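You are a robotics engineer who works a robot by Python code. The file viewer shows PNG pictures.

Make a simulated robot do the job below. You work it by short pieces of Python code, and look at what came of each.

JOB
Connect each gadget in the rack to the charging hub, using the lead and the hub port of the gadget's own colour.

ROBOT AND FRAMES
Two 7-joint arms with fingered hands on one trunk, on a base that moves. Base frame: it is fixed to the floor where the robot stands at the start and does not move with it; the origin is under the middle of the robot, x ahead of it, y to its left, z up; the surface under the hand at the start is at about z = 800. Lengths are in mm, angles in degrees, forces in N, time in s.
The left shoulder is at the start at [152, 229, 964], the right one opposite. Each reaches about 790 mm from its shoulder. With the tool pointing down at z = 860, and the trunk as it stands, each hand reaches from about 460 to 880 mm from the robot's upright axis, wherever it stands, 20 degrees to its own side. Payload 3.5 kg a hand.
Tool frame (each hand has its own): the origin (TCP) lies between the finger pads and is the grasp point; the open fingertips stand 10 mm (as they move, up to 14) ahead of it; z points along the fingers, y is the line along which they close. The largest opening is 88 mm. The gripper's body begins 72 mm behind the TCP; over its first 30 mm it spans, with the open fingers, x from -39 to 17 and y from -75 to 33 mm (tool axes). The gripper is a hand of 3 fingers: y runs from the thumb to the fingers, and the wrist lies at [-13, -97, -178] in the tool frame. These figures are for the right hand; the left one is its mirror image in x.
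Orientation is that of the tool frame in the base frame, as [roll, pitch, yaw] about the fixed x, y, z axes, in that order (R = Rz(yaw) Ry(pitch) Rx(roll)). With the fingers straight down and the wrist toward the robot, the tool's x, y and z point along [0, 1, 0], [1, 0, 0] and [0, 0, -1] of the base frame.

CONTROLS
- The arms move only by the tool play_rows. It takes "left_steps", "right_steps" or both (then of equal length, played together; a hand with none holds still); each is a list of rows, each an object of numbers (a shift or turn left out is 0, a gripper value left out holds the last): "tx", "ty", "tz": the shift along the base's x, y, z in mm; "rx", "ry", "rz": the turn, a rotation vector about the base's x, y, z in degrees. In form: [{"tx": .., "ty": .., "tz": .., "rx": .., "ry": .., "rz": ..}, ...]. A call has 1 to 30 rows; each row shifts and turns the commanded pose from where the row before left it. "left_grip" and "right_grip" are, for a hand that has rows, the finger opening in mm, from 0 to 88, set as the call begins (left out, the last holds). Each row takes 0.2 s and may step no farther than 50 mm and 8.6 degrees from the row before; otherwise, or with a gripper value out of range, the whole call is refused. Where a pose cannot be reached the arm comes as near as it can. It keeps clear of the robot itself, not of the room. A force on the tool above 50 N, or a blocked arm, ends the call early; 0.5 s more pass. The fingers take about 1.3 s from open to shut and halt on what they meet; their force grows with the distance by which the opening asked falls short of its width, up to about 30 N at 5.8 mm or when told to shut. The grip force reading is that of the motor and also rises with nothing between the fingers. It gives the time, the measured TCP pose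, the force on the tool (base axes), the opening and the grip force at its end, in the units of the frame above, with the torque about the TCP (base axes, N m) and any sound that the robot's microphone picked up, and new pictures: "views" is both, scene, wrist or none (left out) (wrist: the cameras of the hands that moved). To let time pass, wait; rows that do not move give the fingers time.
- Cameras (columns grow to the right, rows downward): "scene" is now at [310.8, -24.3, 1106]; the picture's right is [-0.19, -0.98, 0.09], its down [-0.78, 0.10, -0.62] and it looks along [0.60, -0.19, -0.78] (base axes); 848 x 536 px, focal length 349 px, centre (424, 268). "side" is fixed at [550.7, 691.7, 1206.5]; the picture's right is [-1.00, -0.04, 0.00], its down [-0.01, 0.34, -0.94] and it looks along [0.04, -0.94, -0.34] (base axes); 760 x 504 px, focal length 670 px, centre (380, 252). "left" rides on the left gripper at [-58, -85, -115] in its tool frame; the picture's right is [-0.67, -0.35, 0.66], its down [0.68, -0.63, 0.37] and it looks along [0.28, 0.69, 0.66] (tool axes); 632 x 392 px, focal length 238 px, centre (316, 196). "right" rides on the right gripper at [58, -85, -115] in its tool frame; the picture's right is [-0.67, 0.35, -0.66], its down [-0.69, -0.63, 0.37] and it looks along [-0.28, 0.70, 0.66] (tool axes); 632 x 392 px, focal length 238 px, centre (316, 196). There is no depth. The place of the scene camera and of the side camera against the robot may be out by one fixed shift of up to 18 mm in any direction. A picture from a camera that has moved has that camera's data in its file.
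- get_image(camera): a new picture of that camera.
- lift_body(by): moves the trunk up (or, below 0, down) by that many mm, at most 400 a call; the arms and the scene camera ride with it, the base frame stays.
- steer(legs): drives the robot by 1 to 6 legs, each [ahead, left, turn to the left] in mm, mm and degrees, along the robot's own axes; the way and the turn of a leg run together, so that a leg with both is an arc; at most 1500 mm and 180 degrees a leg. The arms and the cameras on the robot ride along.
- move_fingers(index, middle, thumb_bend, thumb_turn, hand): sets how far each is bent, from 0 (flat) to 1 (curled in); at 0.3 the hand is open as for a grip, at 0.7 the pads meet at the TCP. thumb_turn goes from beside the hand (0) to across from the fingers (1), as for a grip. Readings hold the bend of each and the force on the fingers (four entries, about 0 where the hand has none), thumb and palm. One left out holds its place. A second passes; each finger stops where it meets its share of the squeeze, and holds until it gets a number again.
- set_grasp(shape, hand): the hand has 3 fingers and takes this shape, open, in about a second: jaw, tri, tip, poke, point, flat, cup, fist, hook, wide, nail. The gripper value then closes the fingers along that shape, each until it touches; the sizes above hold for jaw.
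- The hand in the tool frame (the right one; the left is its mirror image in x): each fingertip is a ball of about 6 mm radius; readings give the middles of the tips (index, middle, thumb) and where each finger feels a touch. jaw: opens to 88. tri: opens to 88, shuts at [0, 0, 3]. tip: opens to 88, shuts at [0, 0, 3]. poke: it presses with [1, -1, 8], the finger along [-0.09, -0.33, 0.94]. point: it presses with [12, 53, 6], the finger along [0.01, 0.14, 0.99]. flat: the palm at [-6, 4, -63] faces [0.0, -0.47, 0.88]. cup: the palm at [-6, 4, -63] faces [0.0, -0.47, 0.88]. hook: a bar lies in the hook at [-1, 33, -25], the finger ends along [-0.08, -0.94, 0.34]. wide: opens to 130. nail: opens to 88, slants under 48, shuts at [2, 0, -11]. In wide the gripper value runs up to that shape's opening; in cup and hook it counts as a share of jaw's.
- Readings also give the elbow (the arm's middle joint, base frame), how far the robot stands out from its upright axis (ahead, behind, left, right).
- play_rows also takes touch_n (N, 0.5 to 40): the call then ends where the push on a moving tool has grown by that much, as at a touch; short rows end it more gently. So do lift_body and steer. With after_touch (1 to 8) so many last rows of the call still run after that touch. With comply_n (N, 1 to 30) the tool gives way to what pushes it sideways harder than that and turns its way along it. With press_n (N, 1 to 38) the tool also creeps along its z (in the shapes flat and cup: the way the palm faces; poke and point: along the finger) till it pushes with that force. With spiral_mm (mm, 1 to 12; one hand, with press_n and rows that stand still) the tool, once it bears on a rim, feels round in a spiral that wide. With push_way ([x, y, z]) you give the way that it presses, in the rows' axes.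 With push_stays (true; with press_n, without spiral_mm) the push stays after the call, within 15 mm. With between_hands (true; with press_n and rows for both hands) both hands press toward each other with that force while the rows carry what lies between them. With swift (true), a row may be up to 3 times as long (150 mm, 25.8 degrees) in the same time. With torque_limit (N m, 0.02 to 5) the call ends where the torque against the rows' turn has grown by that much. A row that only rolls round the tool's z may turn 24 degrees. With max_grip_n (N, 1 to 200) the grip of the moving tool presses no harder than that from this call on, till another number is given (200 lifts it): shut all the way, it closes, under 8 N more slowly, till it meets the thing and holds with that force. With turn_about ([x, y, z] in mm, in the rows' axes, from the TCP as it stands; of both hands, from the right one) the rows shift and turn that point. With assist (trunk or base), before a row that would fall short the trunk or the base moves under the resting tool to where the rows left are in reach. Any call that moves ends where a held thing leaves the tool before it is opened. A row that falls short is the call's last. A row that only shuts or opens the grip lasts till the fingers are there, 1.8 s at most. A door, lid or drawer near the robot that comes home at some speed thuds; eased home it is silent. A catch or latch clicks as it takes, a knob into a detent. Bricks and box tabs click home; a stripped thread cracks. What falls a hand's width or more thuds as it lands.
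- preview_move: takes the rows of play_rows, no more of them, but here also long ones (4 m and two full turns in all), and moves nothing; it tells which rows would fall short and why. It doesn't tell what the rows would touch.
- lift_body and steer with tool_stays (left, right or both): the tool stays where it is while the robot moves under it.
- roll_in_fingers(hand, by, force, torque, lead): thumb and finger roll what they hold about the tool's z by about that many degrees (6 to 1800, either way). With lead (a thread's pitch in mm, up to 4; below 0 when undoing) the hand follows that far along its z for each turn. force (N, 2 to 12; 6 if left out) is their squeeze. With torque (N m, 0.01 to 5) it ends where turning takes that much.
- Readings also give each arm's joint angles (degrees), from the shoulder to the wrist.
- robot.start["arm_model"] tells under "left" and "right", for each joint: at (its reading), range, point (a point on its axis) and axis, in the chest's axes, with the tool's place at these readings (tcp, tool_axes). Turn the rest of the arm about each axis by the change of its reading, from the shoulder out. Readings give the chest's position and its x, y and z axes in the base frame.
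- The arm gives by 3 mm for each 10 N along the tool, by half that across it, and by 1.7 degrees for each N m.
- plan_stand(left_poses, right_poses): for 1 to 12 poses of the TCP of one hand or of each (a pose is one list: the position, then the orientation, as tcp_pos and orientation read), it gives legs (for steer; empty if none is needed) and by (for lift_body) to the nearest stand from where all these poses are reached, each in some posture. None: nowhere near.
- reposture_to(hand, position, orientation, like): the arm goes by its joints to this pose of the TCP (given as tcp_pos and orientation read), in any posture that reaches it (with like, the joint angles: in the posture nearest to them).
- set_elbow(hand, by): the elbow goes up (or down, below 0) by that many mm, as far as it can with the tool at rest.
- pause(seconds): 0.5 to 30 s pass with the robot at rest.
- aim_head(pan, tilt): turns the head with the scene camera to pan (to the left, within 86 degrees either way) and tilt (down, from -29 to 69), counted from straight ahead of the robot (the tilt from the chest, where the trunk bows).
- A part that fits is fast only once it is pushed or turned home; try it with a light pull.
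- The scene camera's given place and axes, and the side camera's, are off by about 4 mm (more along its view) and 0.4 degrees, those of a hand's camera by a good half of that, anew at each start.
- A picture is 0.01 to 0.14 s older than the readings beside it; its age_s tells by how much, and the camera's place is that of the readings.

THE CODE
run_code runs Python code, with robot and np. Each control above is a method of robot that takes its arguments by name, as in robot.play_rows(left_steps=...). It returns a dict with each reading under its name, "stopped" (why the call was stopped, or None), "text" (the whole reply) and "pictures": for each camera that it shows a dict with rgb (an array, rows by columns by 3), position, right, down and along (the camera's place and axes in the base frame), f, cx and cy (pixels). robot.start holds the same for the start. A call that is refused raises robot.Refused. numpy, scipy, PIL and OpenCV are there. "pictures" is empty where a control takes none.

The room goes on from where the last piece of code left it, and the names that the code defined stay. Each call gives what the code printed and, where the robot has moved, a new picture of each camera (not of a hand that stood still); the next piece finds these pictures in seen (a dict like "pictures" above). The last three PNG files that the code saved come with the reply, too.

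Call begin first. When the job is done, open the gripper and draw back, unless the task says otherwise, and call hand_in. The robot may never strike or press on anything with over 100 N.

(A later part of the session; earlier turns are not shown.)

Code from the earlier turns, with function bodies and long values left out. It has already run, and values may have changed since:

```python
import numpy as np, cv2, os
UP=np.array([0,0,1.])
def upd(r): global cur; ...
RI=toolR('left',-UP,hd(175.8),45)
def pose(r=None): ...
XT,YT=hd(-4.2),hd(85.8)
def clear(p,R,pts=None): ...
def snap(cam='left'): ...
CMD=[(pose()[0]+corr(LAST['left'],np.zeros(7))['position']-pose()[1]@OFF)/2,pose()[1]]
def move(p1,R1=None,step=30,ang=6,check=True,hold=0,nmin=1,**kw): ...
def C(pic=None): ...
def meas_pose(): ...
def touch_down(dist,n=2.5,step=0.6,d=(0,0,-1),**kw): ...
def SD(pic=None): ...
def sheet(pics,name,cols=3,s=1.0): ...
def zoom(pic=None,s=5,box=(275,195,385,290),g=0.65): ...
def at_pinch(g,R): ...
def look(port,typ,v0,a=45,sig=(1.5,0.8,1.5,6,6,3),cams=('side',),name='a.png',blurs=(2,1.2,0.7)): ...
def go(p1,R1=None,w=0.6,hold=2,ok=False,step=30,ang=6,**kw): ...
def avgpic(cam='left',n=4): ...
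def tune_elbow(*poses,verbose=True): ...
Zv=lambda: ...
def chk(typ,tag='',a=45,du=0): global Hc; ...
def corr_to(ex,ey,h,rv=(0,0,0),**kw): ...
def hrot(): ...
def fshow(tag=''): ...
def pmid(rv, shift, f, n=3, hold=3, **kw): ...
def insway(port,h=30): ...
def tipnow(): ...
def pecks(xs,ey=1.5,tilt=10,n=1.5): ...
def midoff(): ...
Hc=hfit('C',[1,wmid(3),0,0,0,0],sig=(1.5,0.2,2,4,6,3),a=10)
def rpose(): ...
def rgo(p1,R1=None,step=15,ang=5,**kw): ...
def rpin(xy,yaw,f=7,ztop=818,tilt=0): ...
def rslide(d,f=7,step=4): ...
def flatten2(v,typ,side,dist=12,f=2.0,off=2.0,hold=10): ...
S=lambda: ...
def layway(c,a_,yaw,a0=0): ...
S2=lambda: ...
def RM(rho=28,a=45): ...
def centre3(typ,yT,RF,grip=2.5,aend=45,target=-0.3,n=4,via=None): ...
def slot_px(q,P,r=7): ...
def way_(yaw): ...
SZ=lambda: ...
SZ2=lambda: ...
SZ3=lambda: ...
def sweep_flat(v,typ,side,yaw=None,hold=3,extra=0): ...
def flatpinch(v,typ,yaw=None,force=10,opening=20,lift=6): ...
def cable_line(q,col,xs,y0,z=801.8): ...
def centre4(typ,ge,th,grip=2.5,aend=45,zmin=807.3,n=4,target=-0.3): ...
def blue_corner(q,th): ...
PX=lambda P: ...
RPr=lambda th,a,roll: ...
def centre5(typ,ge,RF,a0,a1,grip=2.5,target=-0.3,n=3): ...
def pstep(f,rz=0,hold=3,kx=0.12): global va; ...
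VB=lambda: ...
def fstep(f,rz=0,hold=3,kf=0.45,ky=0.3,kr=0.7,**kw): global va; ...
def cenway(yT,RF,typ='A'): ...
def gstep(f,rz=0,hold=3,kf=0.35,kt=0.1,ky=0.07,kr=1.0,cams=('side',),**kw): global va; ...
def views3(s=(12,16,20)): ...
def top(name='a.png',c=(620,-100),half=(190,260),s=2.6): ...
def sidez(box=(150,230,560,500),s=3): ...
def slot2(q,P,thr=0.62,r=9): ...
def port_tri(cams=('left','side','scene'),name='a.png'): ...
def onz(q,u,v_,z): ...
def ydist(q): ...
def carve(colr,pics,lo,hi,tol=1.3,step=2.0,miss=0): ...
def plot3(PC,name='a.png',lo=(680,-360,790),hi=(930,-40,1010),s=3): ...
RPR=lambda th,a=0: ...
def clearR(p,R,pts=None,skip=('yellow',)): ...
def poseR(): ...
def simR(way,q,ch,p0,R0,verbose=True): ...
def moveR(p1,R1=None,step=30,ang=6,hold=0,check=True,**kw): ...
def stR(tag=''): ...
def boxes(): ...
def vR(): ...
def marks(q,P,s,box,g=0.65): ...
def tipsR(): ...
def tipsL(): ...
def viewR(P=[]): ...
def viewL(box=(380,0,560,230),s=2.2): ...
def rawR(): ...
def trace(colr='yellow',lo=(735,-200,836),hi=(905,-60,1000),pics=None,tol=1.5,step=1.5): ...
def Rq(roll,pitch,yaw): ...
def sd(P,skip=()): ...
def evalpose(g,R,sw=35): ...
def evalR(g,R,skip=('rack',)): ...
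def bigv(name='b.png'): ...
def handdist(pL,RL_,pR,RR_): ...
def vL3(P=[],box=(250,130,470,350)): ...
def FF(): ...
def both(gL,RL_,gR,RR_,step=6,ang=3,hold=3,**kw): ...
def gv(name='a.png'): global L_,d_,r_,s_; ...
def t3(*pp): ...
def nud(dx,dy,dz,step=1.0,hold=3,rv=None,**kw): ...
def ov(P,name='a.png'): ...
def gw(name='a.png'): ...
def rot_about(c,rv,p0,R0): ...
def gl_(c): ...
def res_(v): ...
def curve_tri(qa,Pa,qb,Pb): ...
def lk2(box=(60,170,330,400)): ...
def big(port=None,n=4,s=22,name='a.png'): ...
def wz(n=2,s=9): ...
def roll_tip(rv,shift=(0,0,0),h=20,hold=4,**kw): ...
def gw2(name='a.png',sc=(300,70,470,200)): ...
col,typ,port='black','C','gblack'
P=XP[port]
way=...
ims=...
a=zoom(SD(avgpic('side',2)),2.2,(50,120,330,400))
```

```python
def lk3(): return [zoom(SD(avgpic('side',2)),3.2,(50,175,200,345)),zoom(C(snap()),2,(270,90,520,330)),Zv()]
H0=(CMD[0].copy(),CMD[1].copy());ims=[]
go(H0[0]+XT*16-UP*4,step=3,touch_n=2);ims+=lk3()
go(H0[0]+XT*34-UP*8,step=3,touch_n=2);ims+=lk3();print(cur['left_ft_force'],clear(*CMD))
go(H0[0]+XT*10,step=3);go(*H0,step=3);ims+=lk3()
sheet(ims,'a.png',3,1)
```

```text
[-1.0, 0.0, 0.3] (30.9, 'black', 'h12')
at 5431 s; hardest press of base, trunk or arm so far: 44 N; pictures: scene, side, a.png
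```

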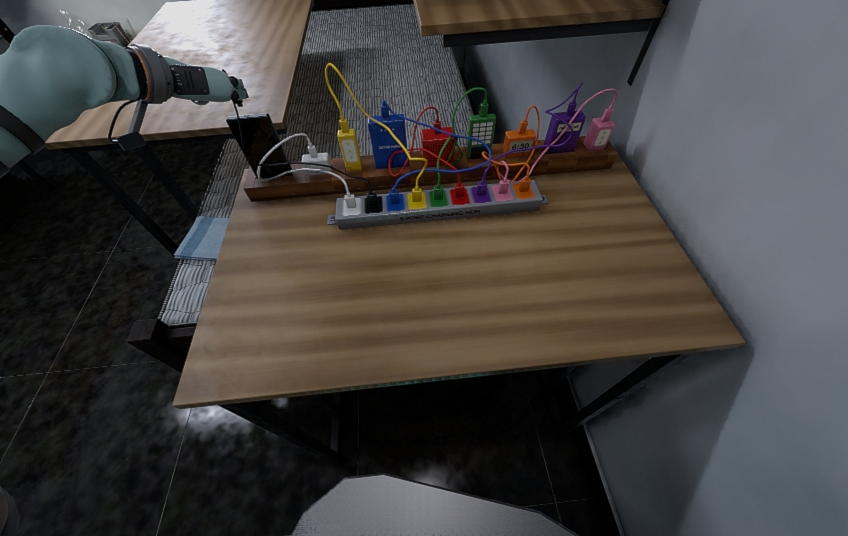

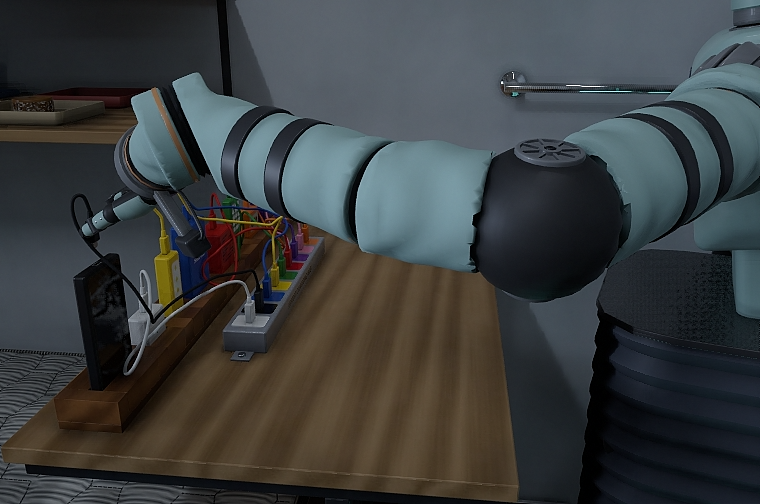

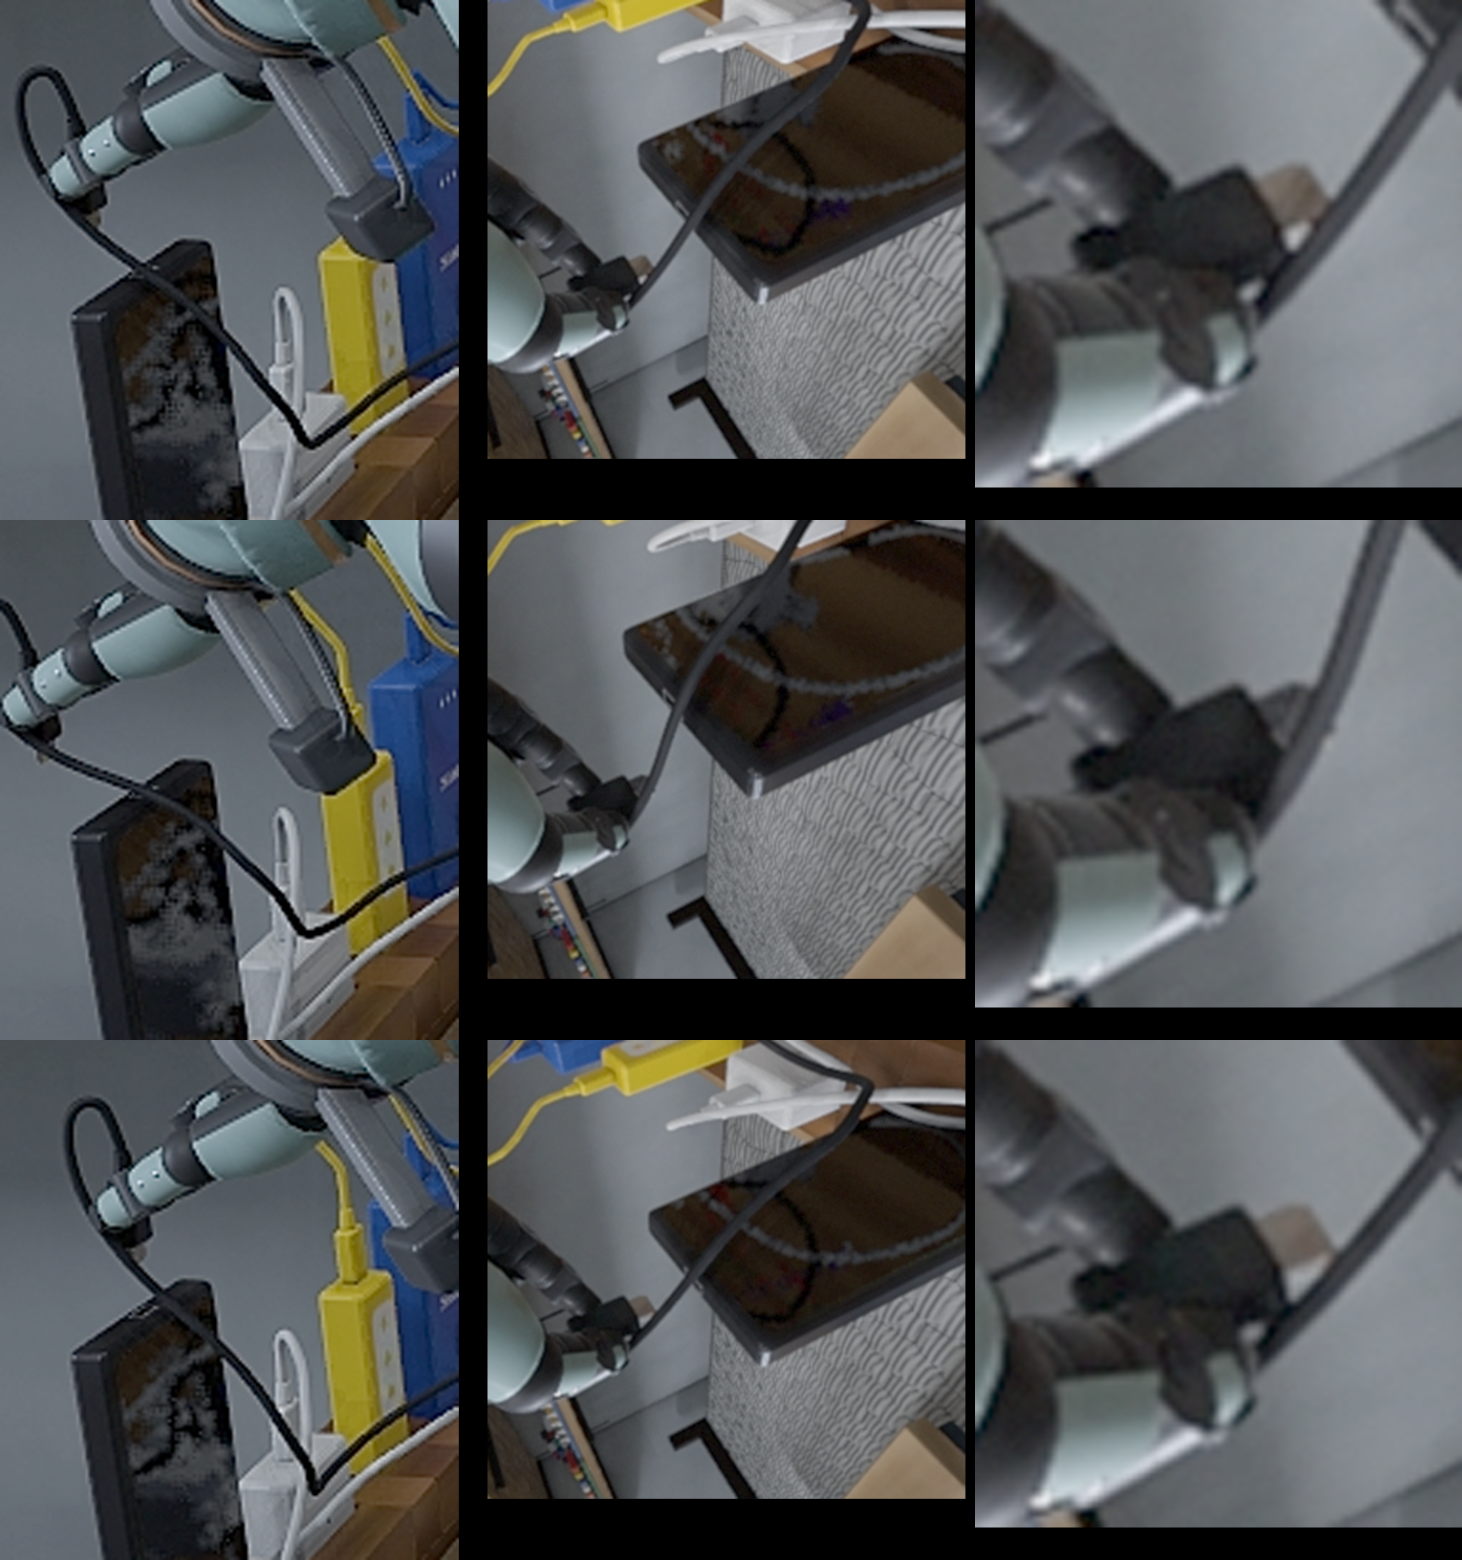

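```python
ims=[]
go(H0[0]+YT*35,step=4,touch_n=2);ims+=lk3();print(cur['left_ft_force'])
go(H0[0]+YT*62-UP*6,step=3,touch_n=2);ims+=lk3();print(cur['left_ft_force'],clear(*CMD))
go(H0[0]+YT*20-UP*9,step=3,touch_n=2);ims+=lk3()
sheet(ims,'a.png',3,1)
```

```text
[0.0, -1.4, 0.3]
[-0.2, 0.7, -1.0] (31.8, 'black', 'h12')
at 5440 s; hardest press of base, trunk or arm so far: 44 N; pictures: scene, left, side, a.png
```

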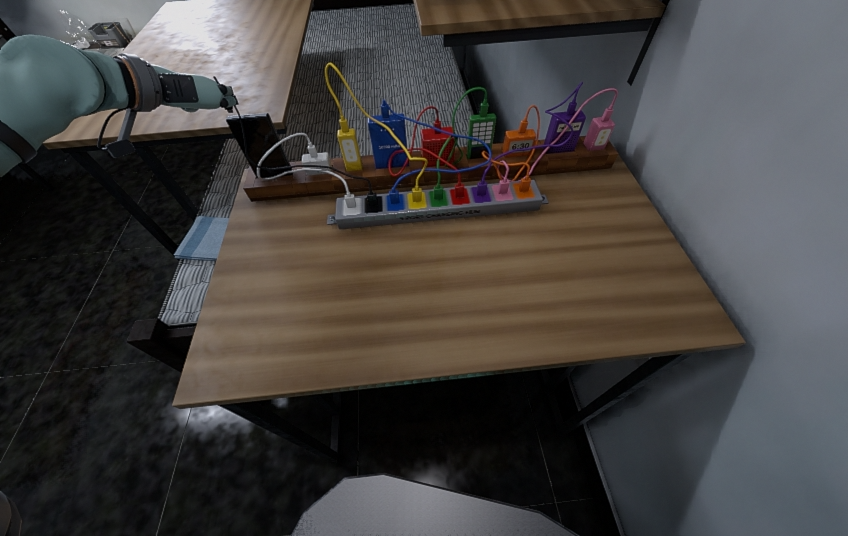

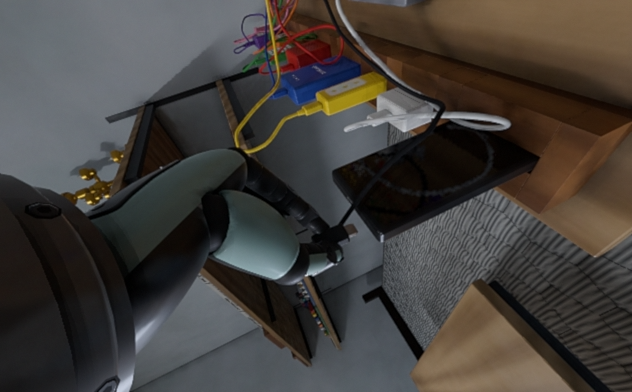

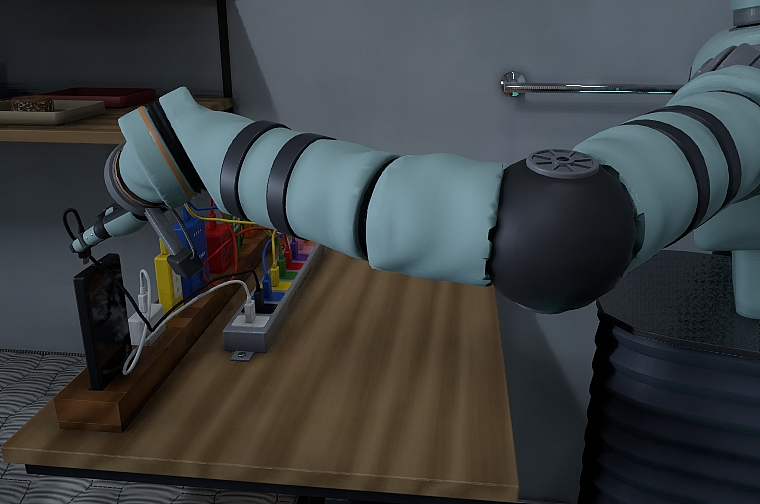

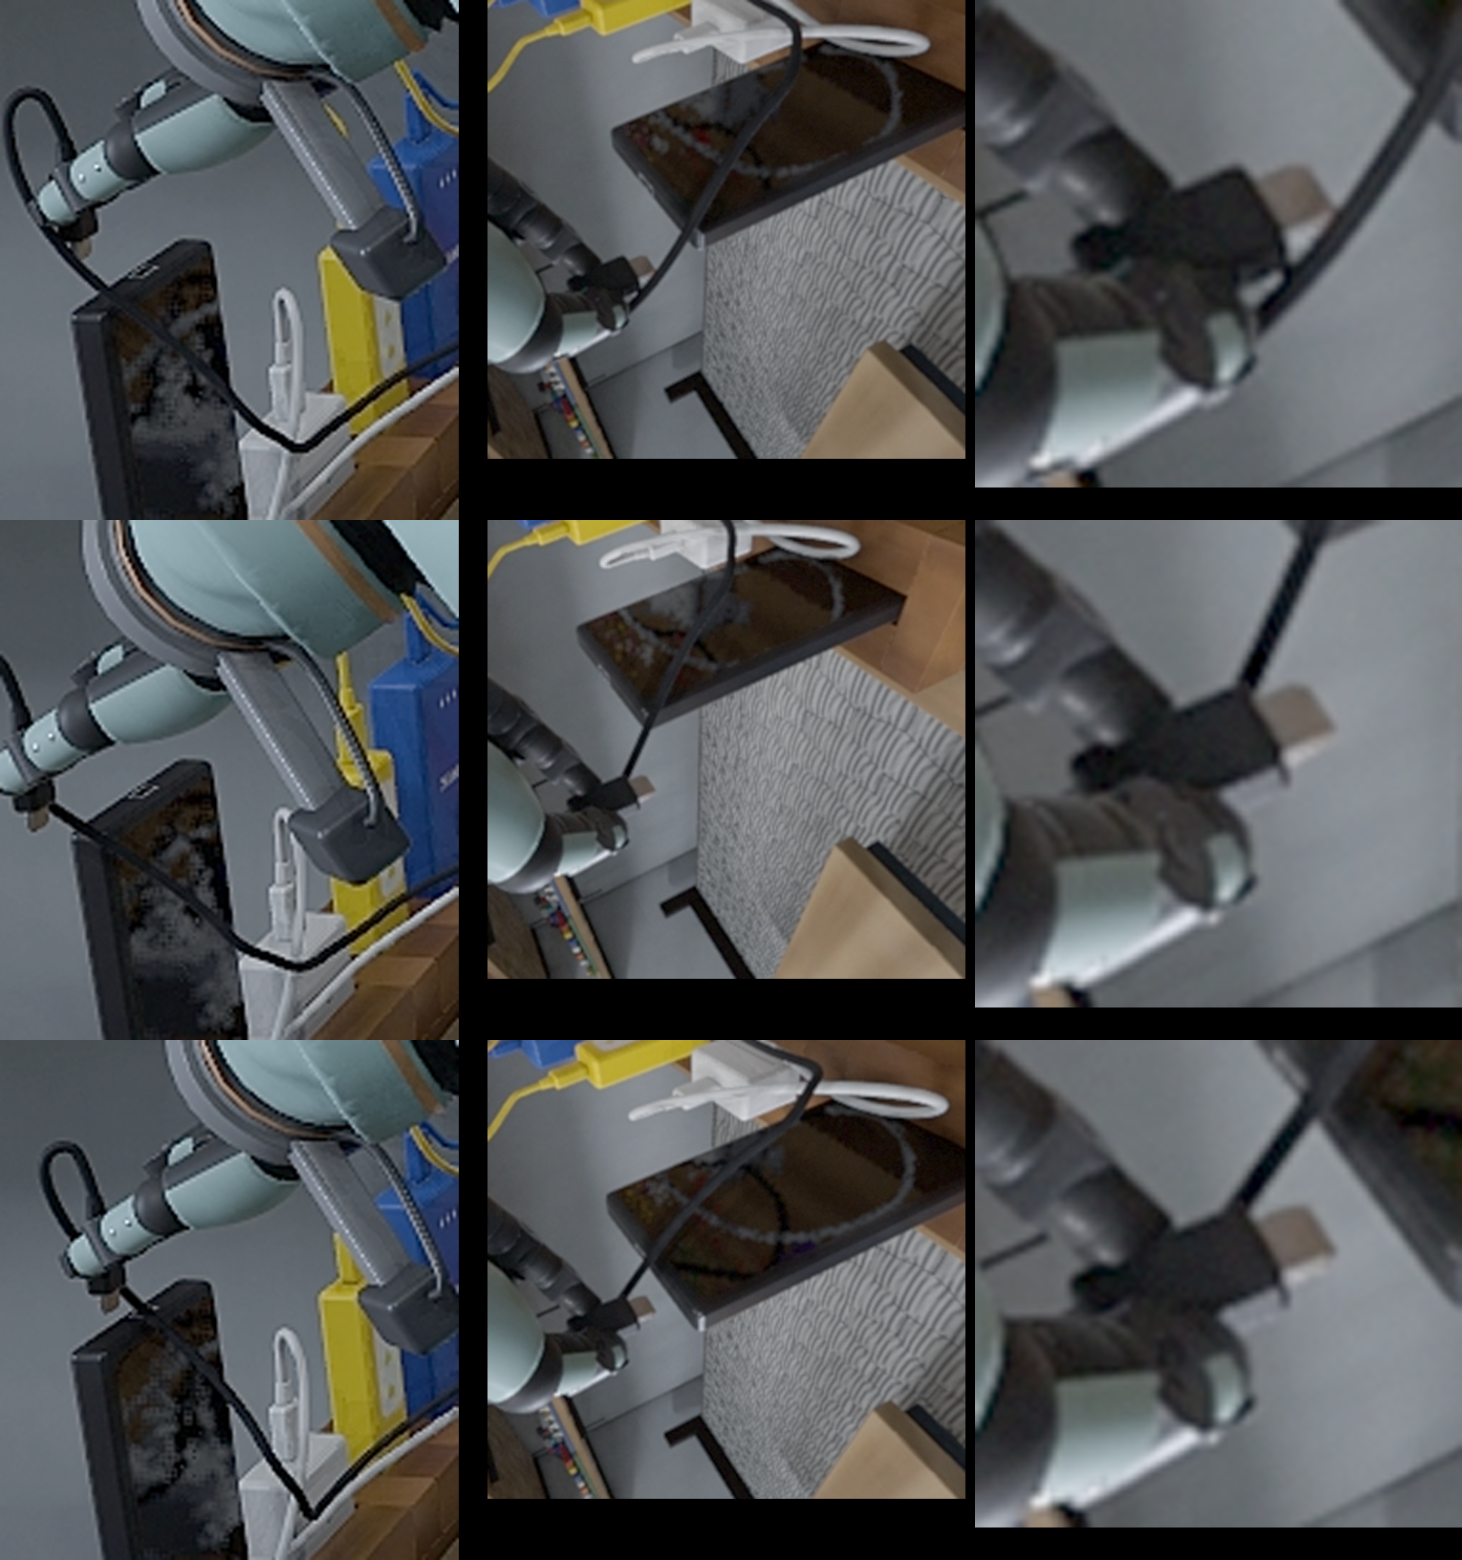

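```python
ims=[]
go(H0[0]+YT*-30-UP*8,step=4,touch_n=2);ims+=lk3();print(cur['left_ft_force'],clear(*CMD))
go(H0[0]+YT*-28-UP*13+XT*5,step=2,touch_n=2);ims+=lk3();print(cur['left_ft_force'],clear(*CMD))
go(H0[0]+YT*0-UP*13+XT*2,step=2,touch_n=2);ims+=lk3()
sheet(ims,'a.png',3,1)
```

```text
[0.7, 0.2, 0.1] (34.9, 'black', 'h12')
[-0.5, -0.3, 0.3] (28.3, 'black', 'h12')
at 5449 s; hardest press of base, trunk or arm so far: 44 N; pictures: scene, left, side, a.png
```

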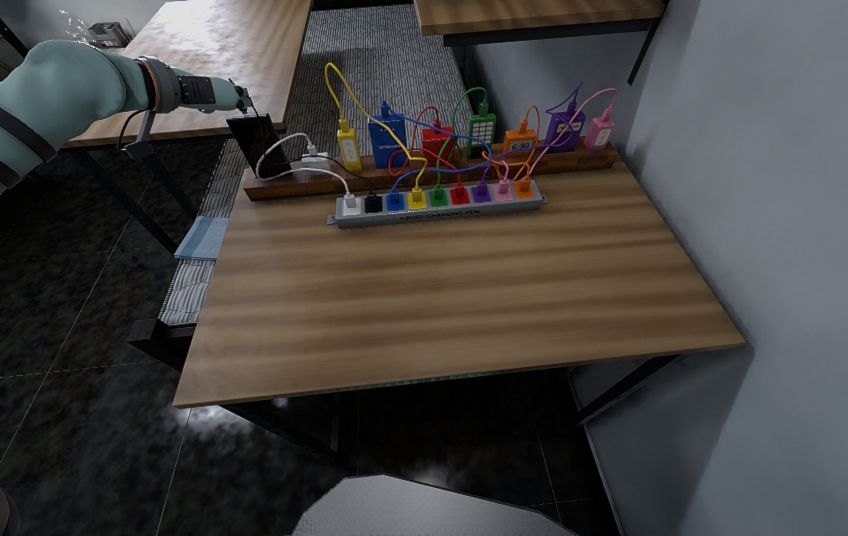

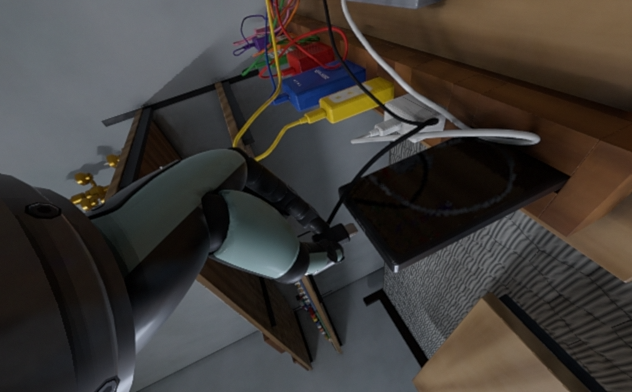

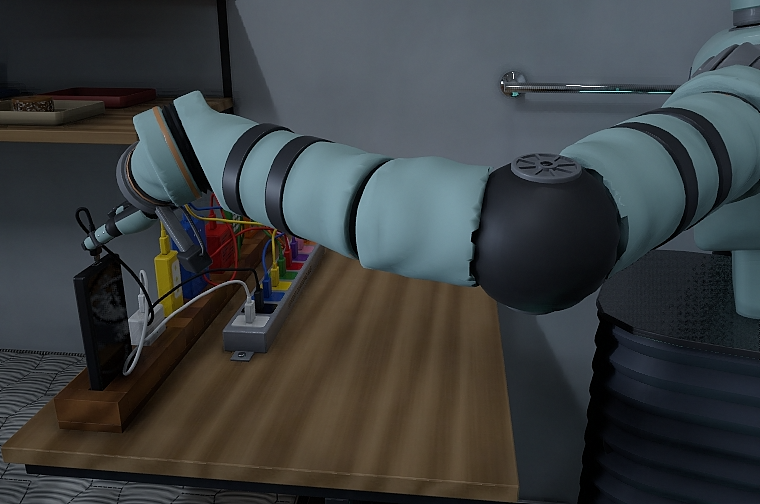

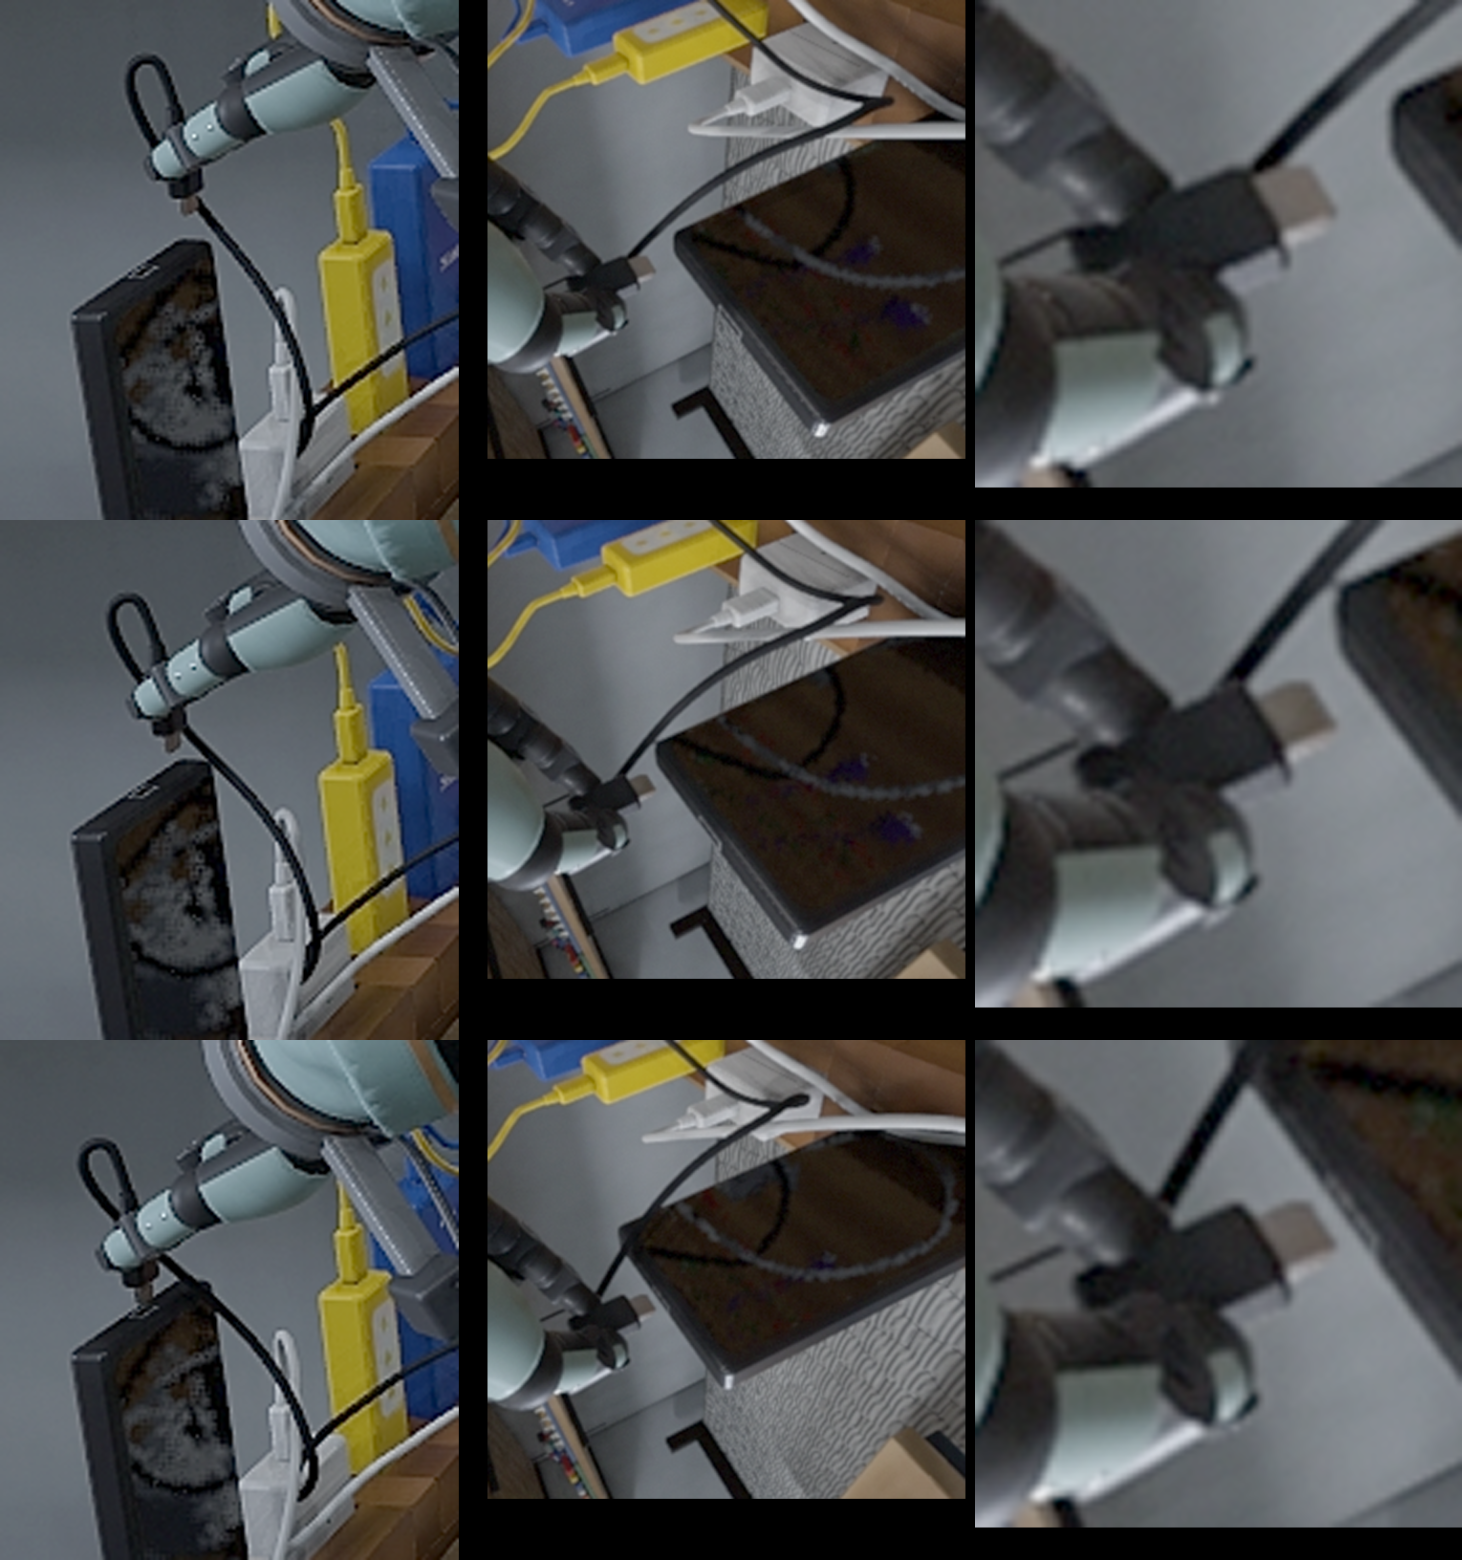

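```python
Lk=look(port,typ,np.array([3.4,0.4,-0.8,0,-10,1.]),sig=(1.5,0.4,1.2,3,6,4),cams=('side',))
print(cur['left_joint angles'],cur['left_fingertips'],hrot())
```

```text
no ports seen
hand [  3.02   0.45   0.27  -3.36 -14.33   0.23] shift [-0.48 -0.13 -0.52] | tip-port (x,y,z) [-0.74, 1.02, 4.68] tilt [1.7  2.38 3.51] tool-cmd [ 0.2   0.22 -0.17]
[40.8, 78.7, -23.2, 86.4, 108.8, -39.7, -79.0] [[0.0, 9.8, 2.7], [6.9, -1.5, -50.0], [-1.2, -10.5, 1.4]] [  1.99 -11.78  -0.09]
at 5452 s; hardest press of base, trunk or arm so far: 44 N; pictures: a.png
```

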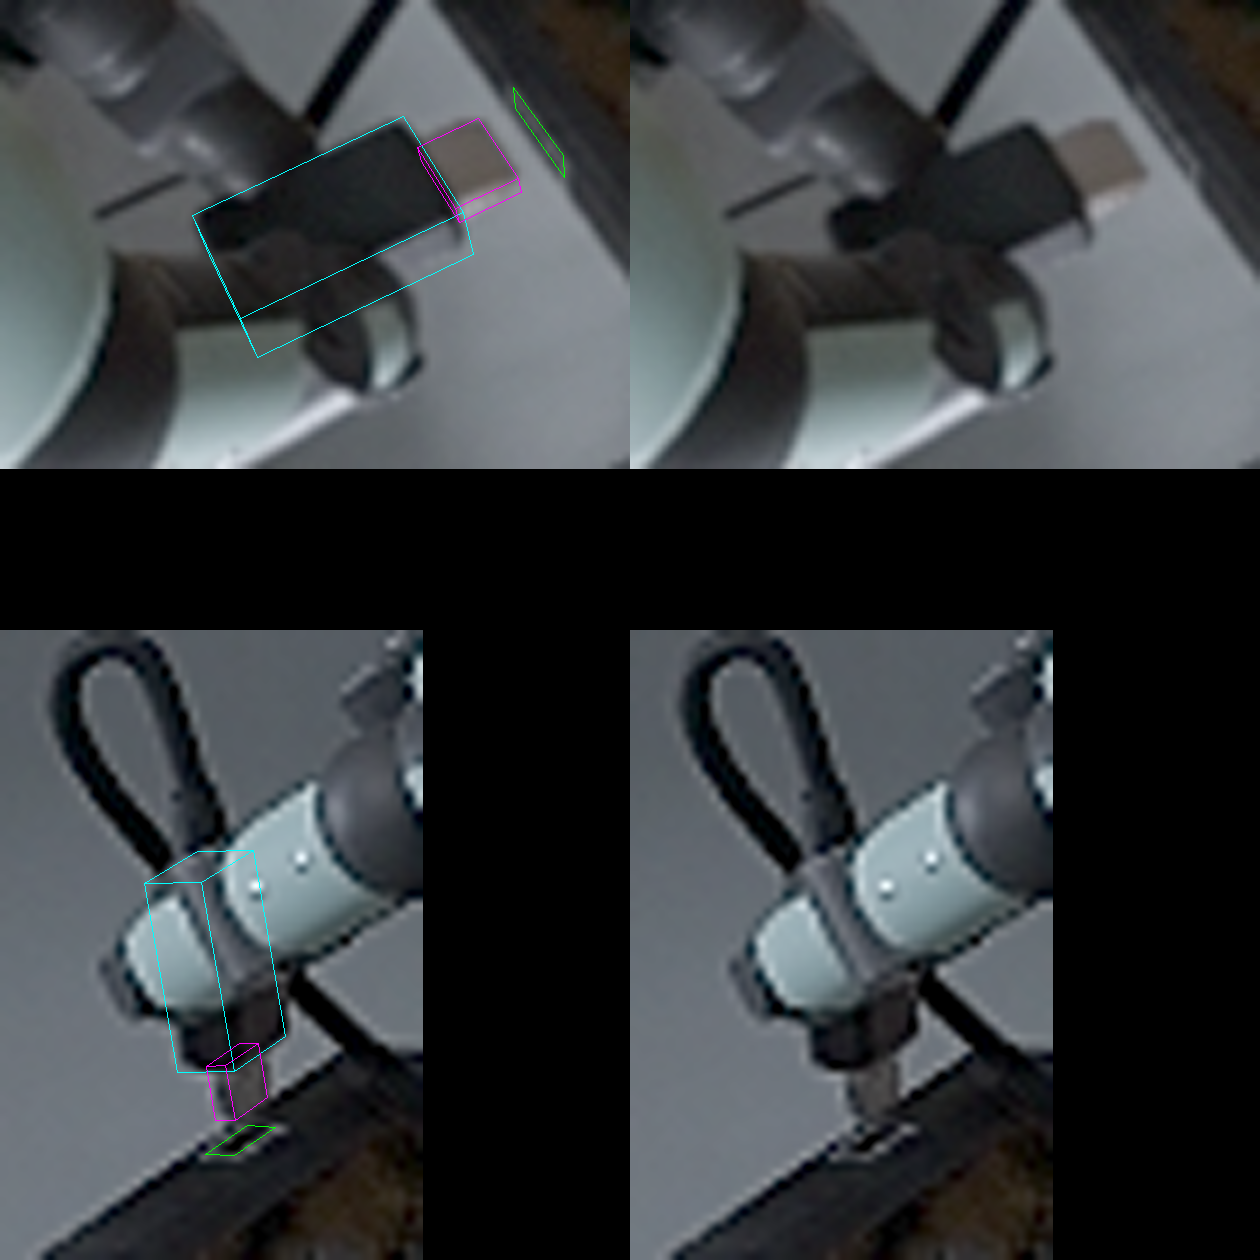

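```python
VREF=Lk['v'].copy()
corr_to(0.2,0.8,3.5,rv=XT*5.5-YT*1-UP*2);print(clear(*CMD))
ims=[];ok=pecks([0.2],ey=0.8,tilt=7.5);print(ok)
MO=midoff();print('MO',MO)
big()
```

```text
(20.2, 'black', 'h12')
peck 0.2 air [0.2 1.2 2.9] down [0.4 0.5 1.1] corner 0.5 F [ 0.  -0.4  0.5]
False
MO [-1.25  0.24 20.35]
at 5461 s; hardest press of base, trunk or arm so far: 44 N; pictures: scene, left, side, a.png
```

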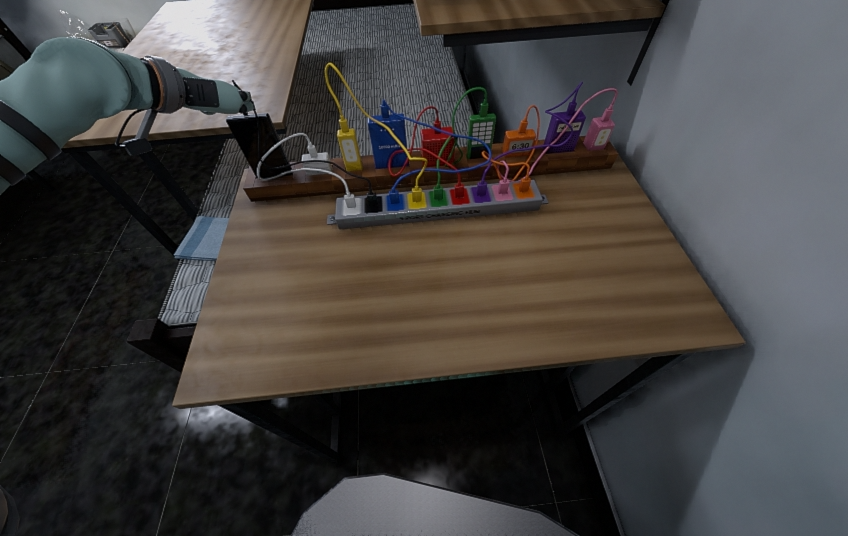

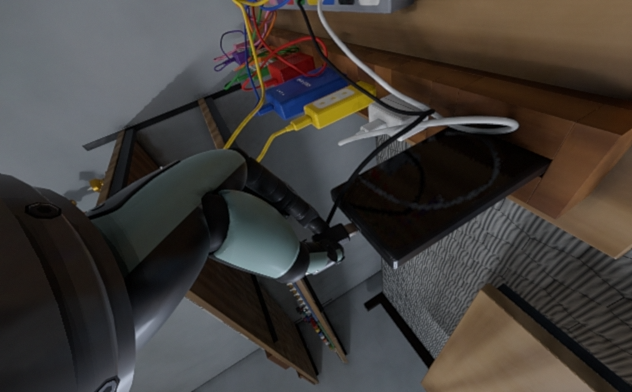

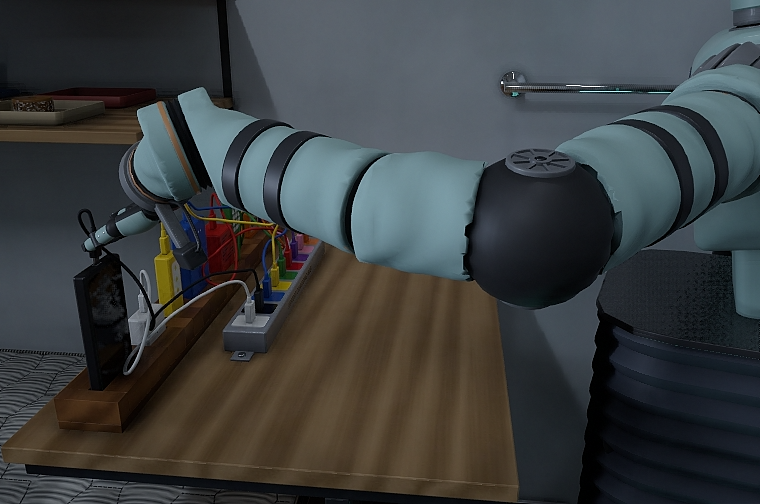

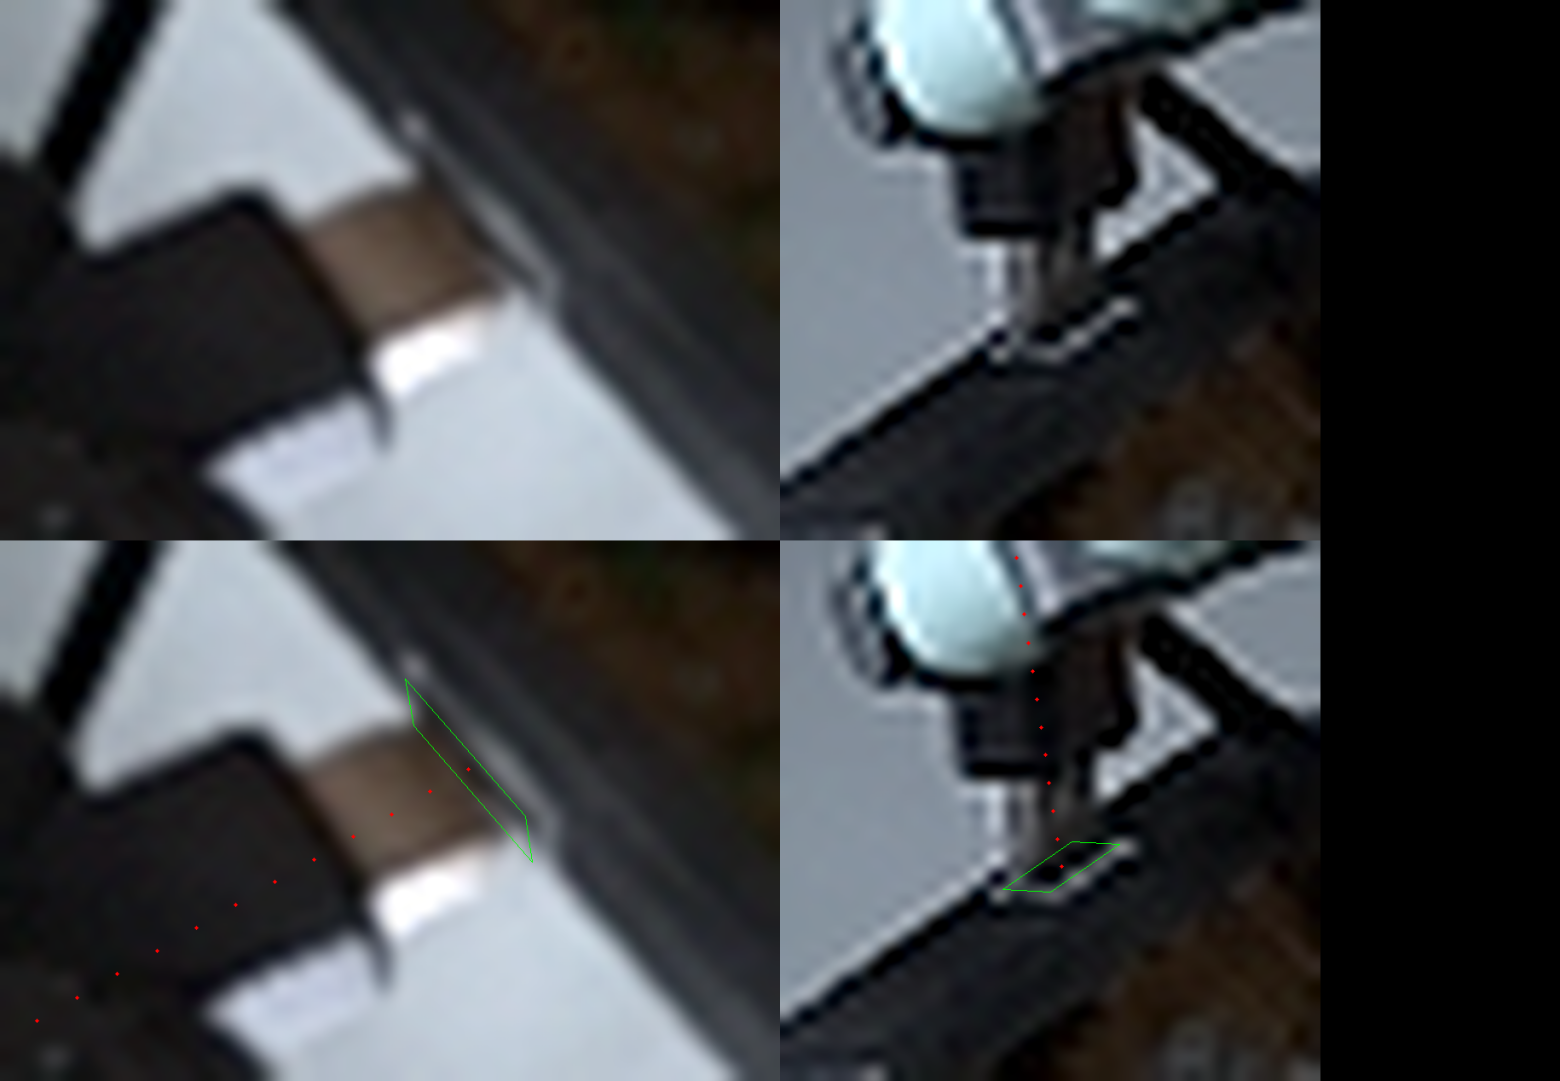

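```python
ims=[];ok=pecks([0.0,-0.6,0.6],ey=0.8,tilt=7.5,n=1.8);print(ok)
big()
```

```text
peck 0.0 air [0.1 1.  2.1] down [-0.6  0.3 -0.3] corner -0.9 F [-0.1  0.3  1.8]
peck -0.6 air [0.2 1.2 2. ] down [-0.2  2.5 -0.4] corner -1.0 F [-0.4 -0.2  0.8]
peck 0.6 air [0.4 1.1 1.3] down [ 0.7  1.4 -0.4] corner -0.9 F [-0.1 -0.1  0.6]
False
at 5477 s; hardest press of base, trunk or arm so far: 44 N; pictures: scene, side, a.png
```

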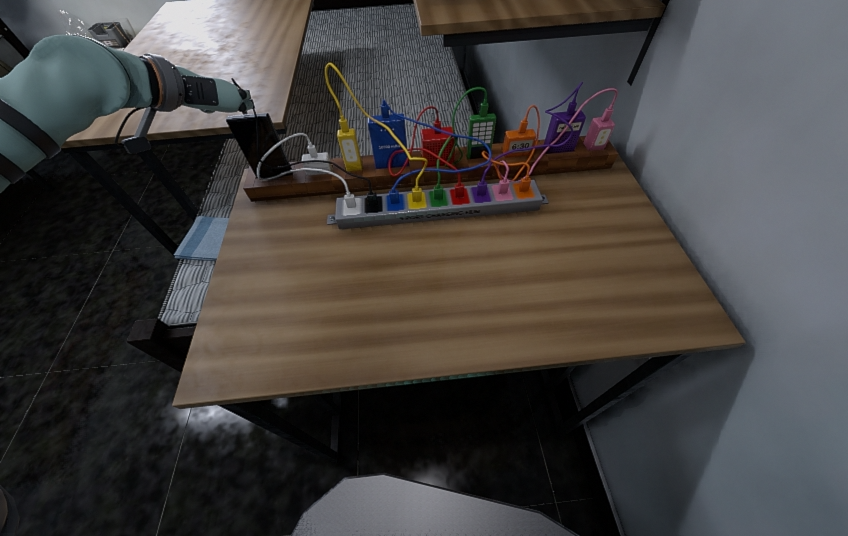

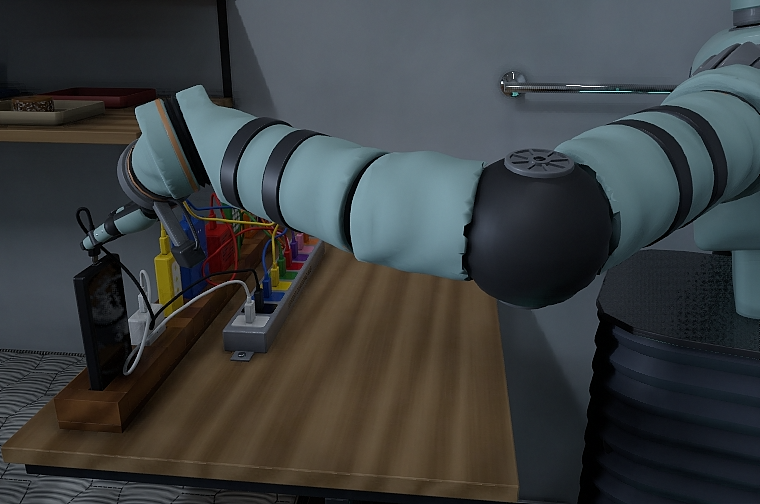

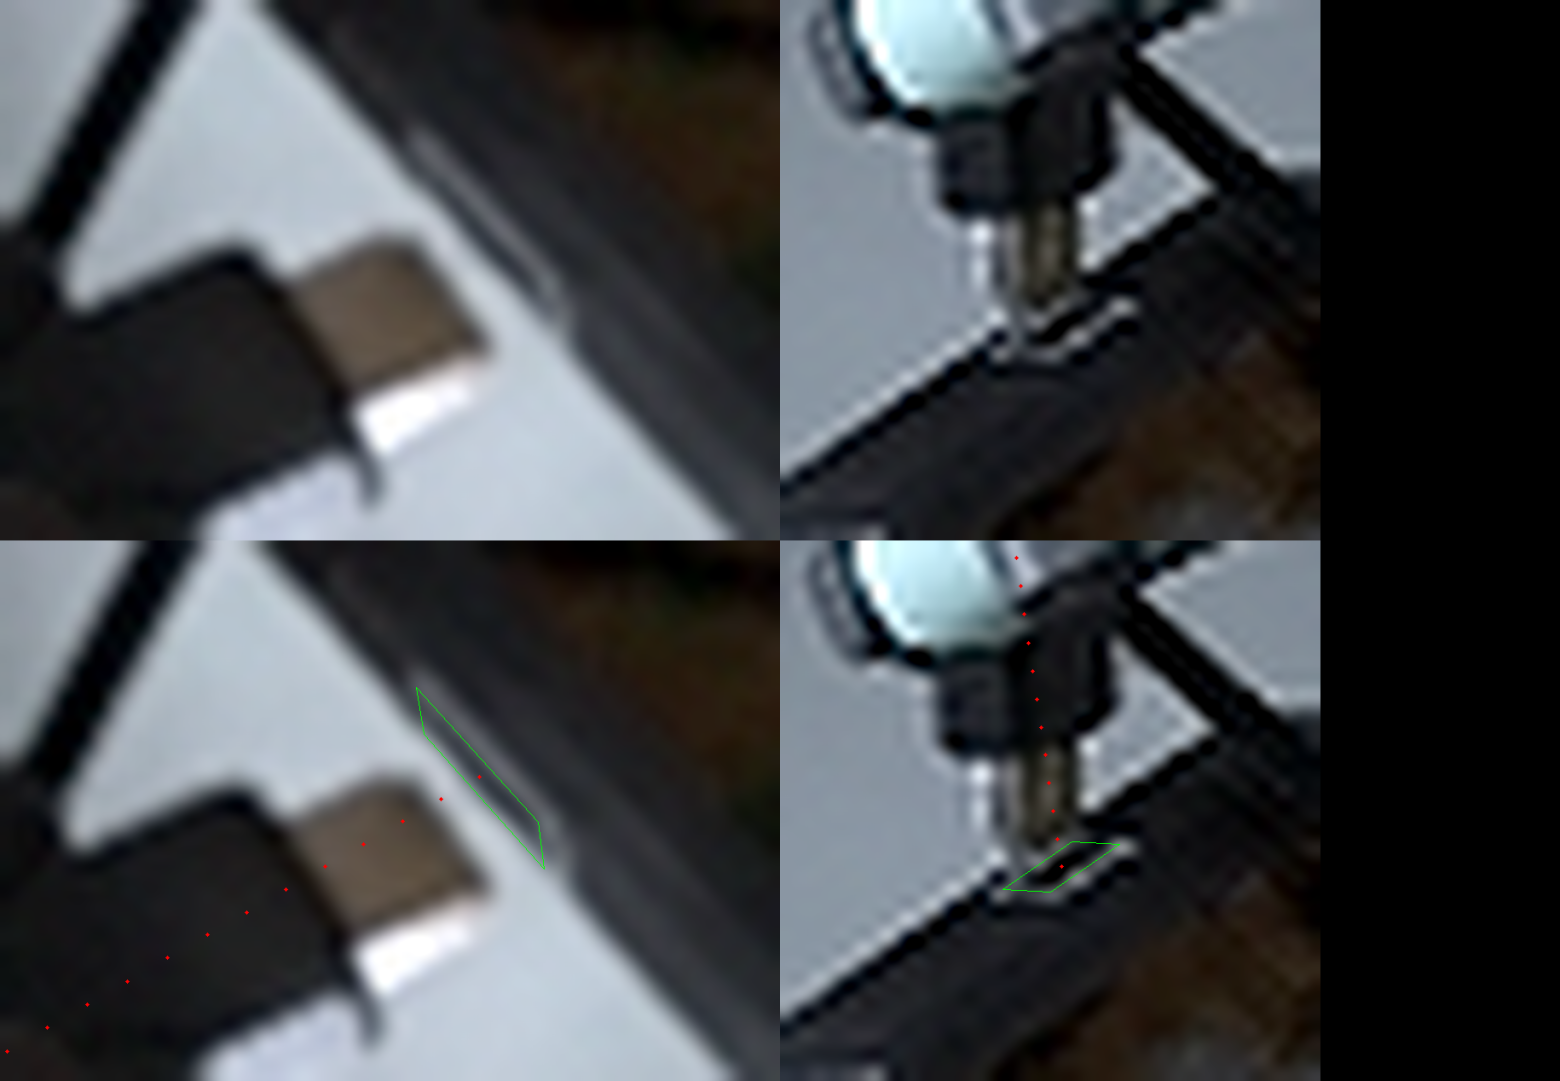

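```python
sheet(ims,'a.png',3);print(CMD[0],pose()[0],meas_pose()[0],tipnow())
```

```text
[852.5   63.81 985.12] [852.5  64.6 985.6] [853.15  64.16 985.54] [1.41 1.95 2.8 ]
at 5480 s; hardest press of base, trunk or arm so far: 44 N; pictures: a.png
```

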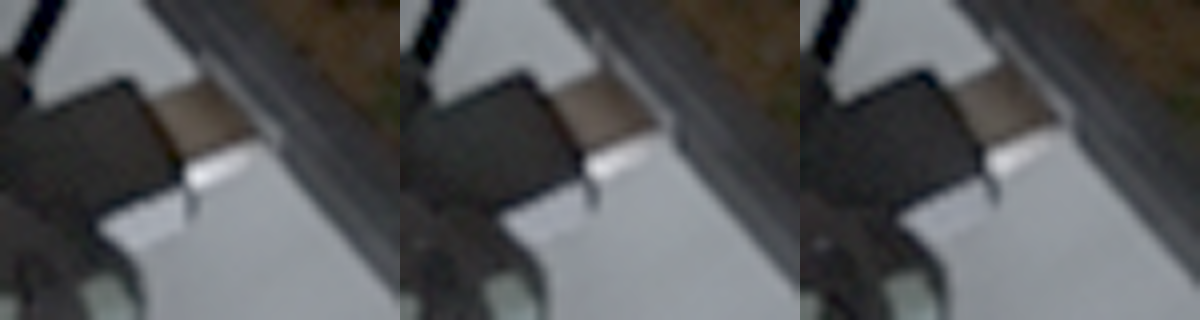

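```python
move(CMD[0]-XT*0.7-YT*1.2-UP*1.0,step=0.5,hold=4,check=False,views='wrist');print(tipnow())
touch_down(5,n=1.8,step=0.4);pmid([0,0,0],[0,0,0],2.0);fshow('down');print(tipnow())
big()
```

```text
[0.19 2.39 3.15]
down mid [-1.1 -1.9 20.2] line y-1 r7 gz 20.0 F [-0.2  0.3  1.5] hand [  7. -13.  -2.] ff 9.1  
[-0.59 -0.27 -0.24]
at 5490 s; hardest press of base, trunk or arm so far: 44 N; pictures: scene, left, side, a.png
```

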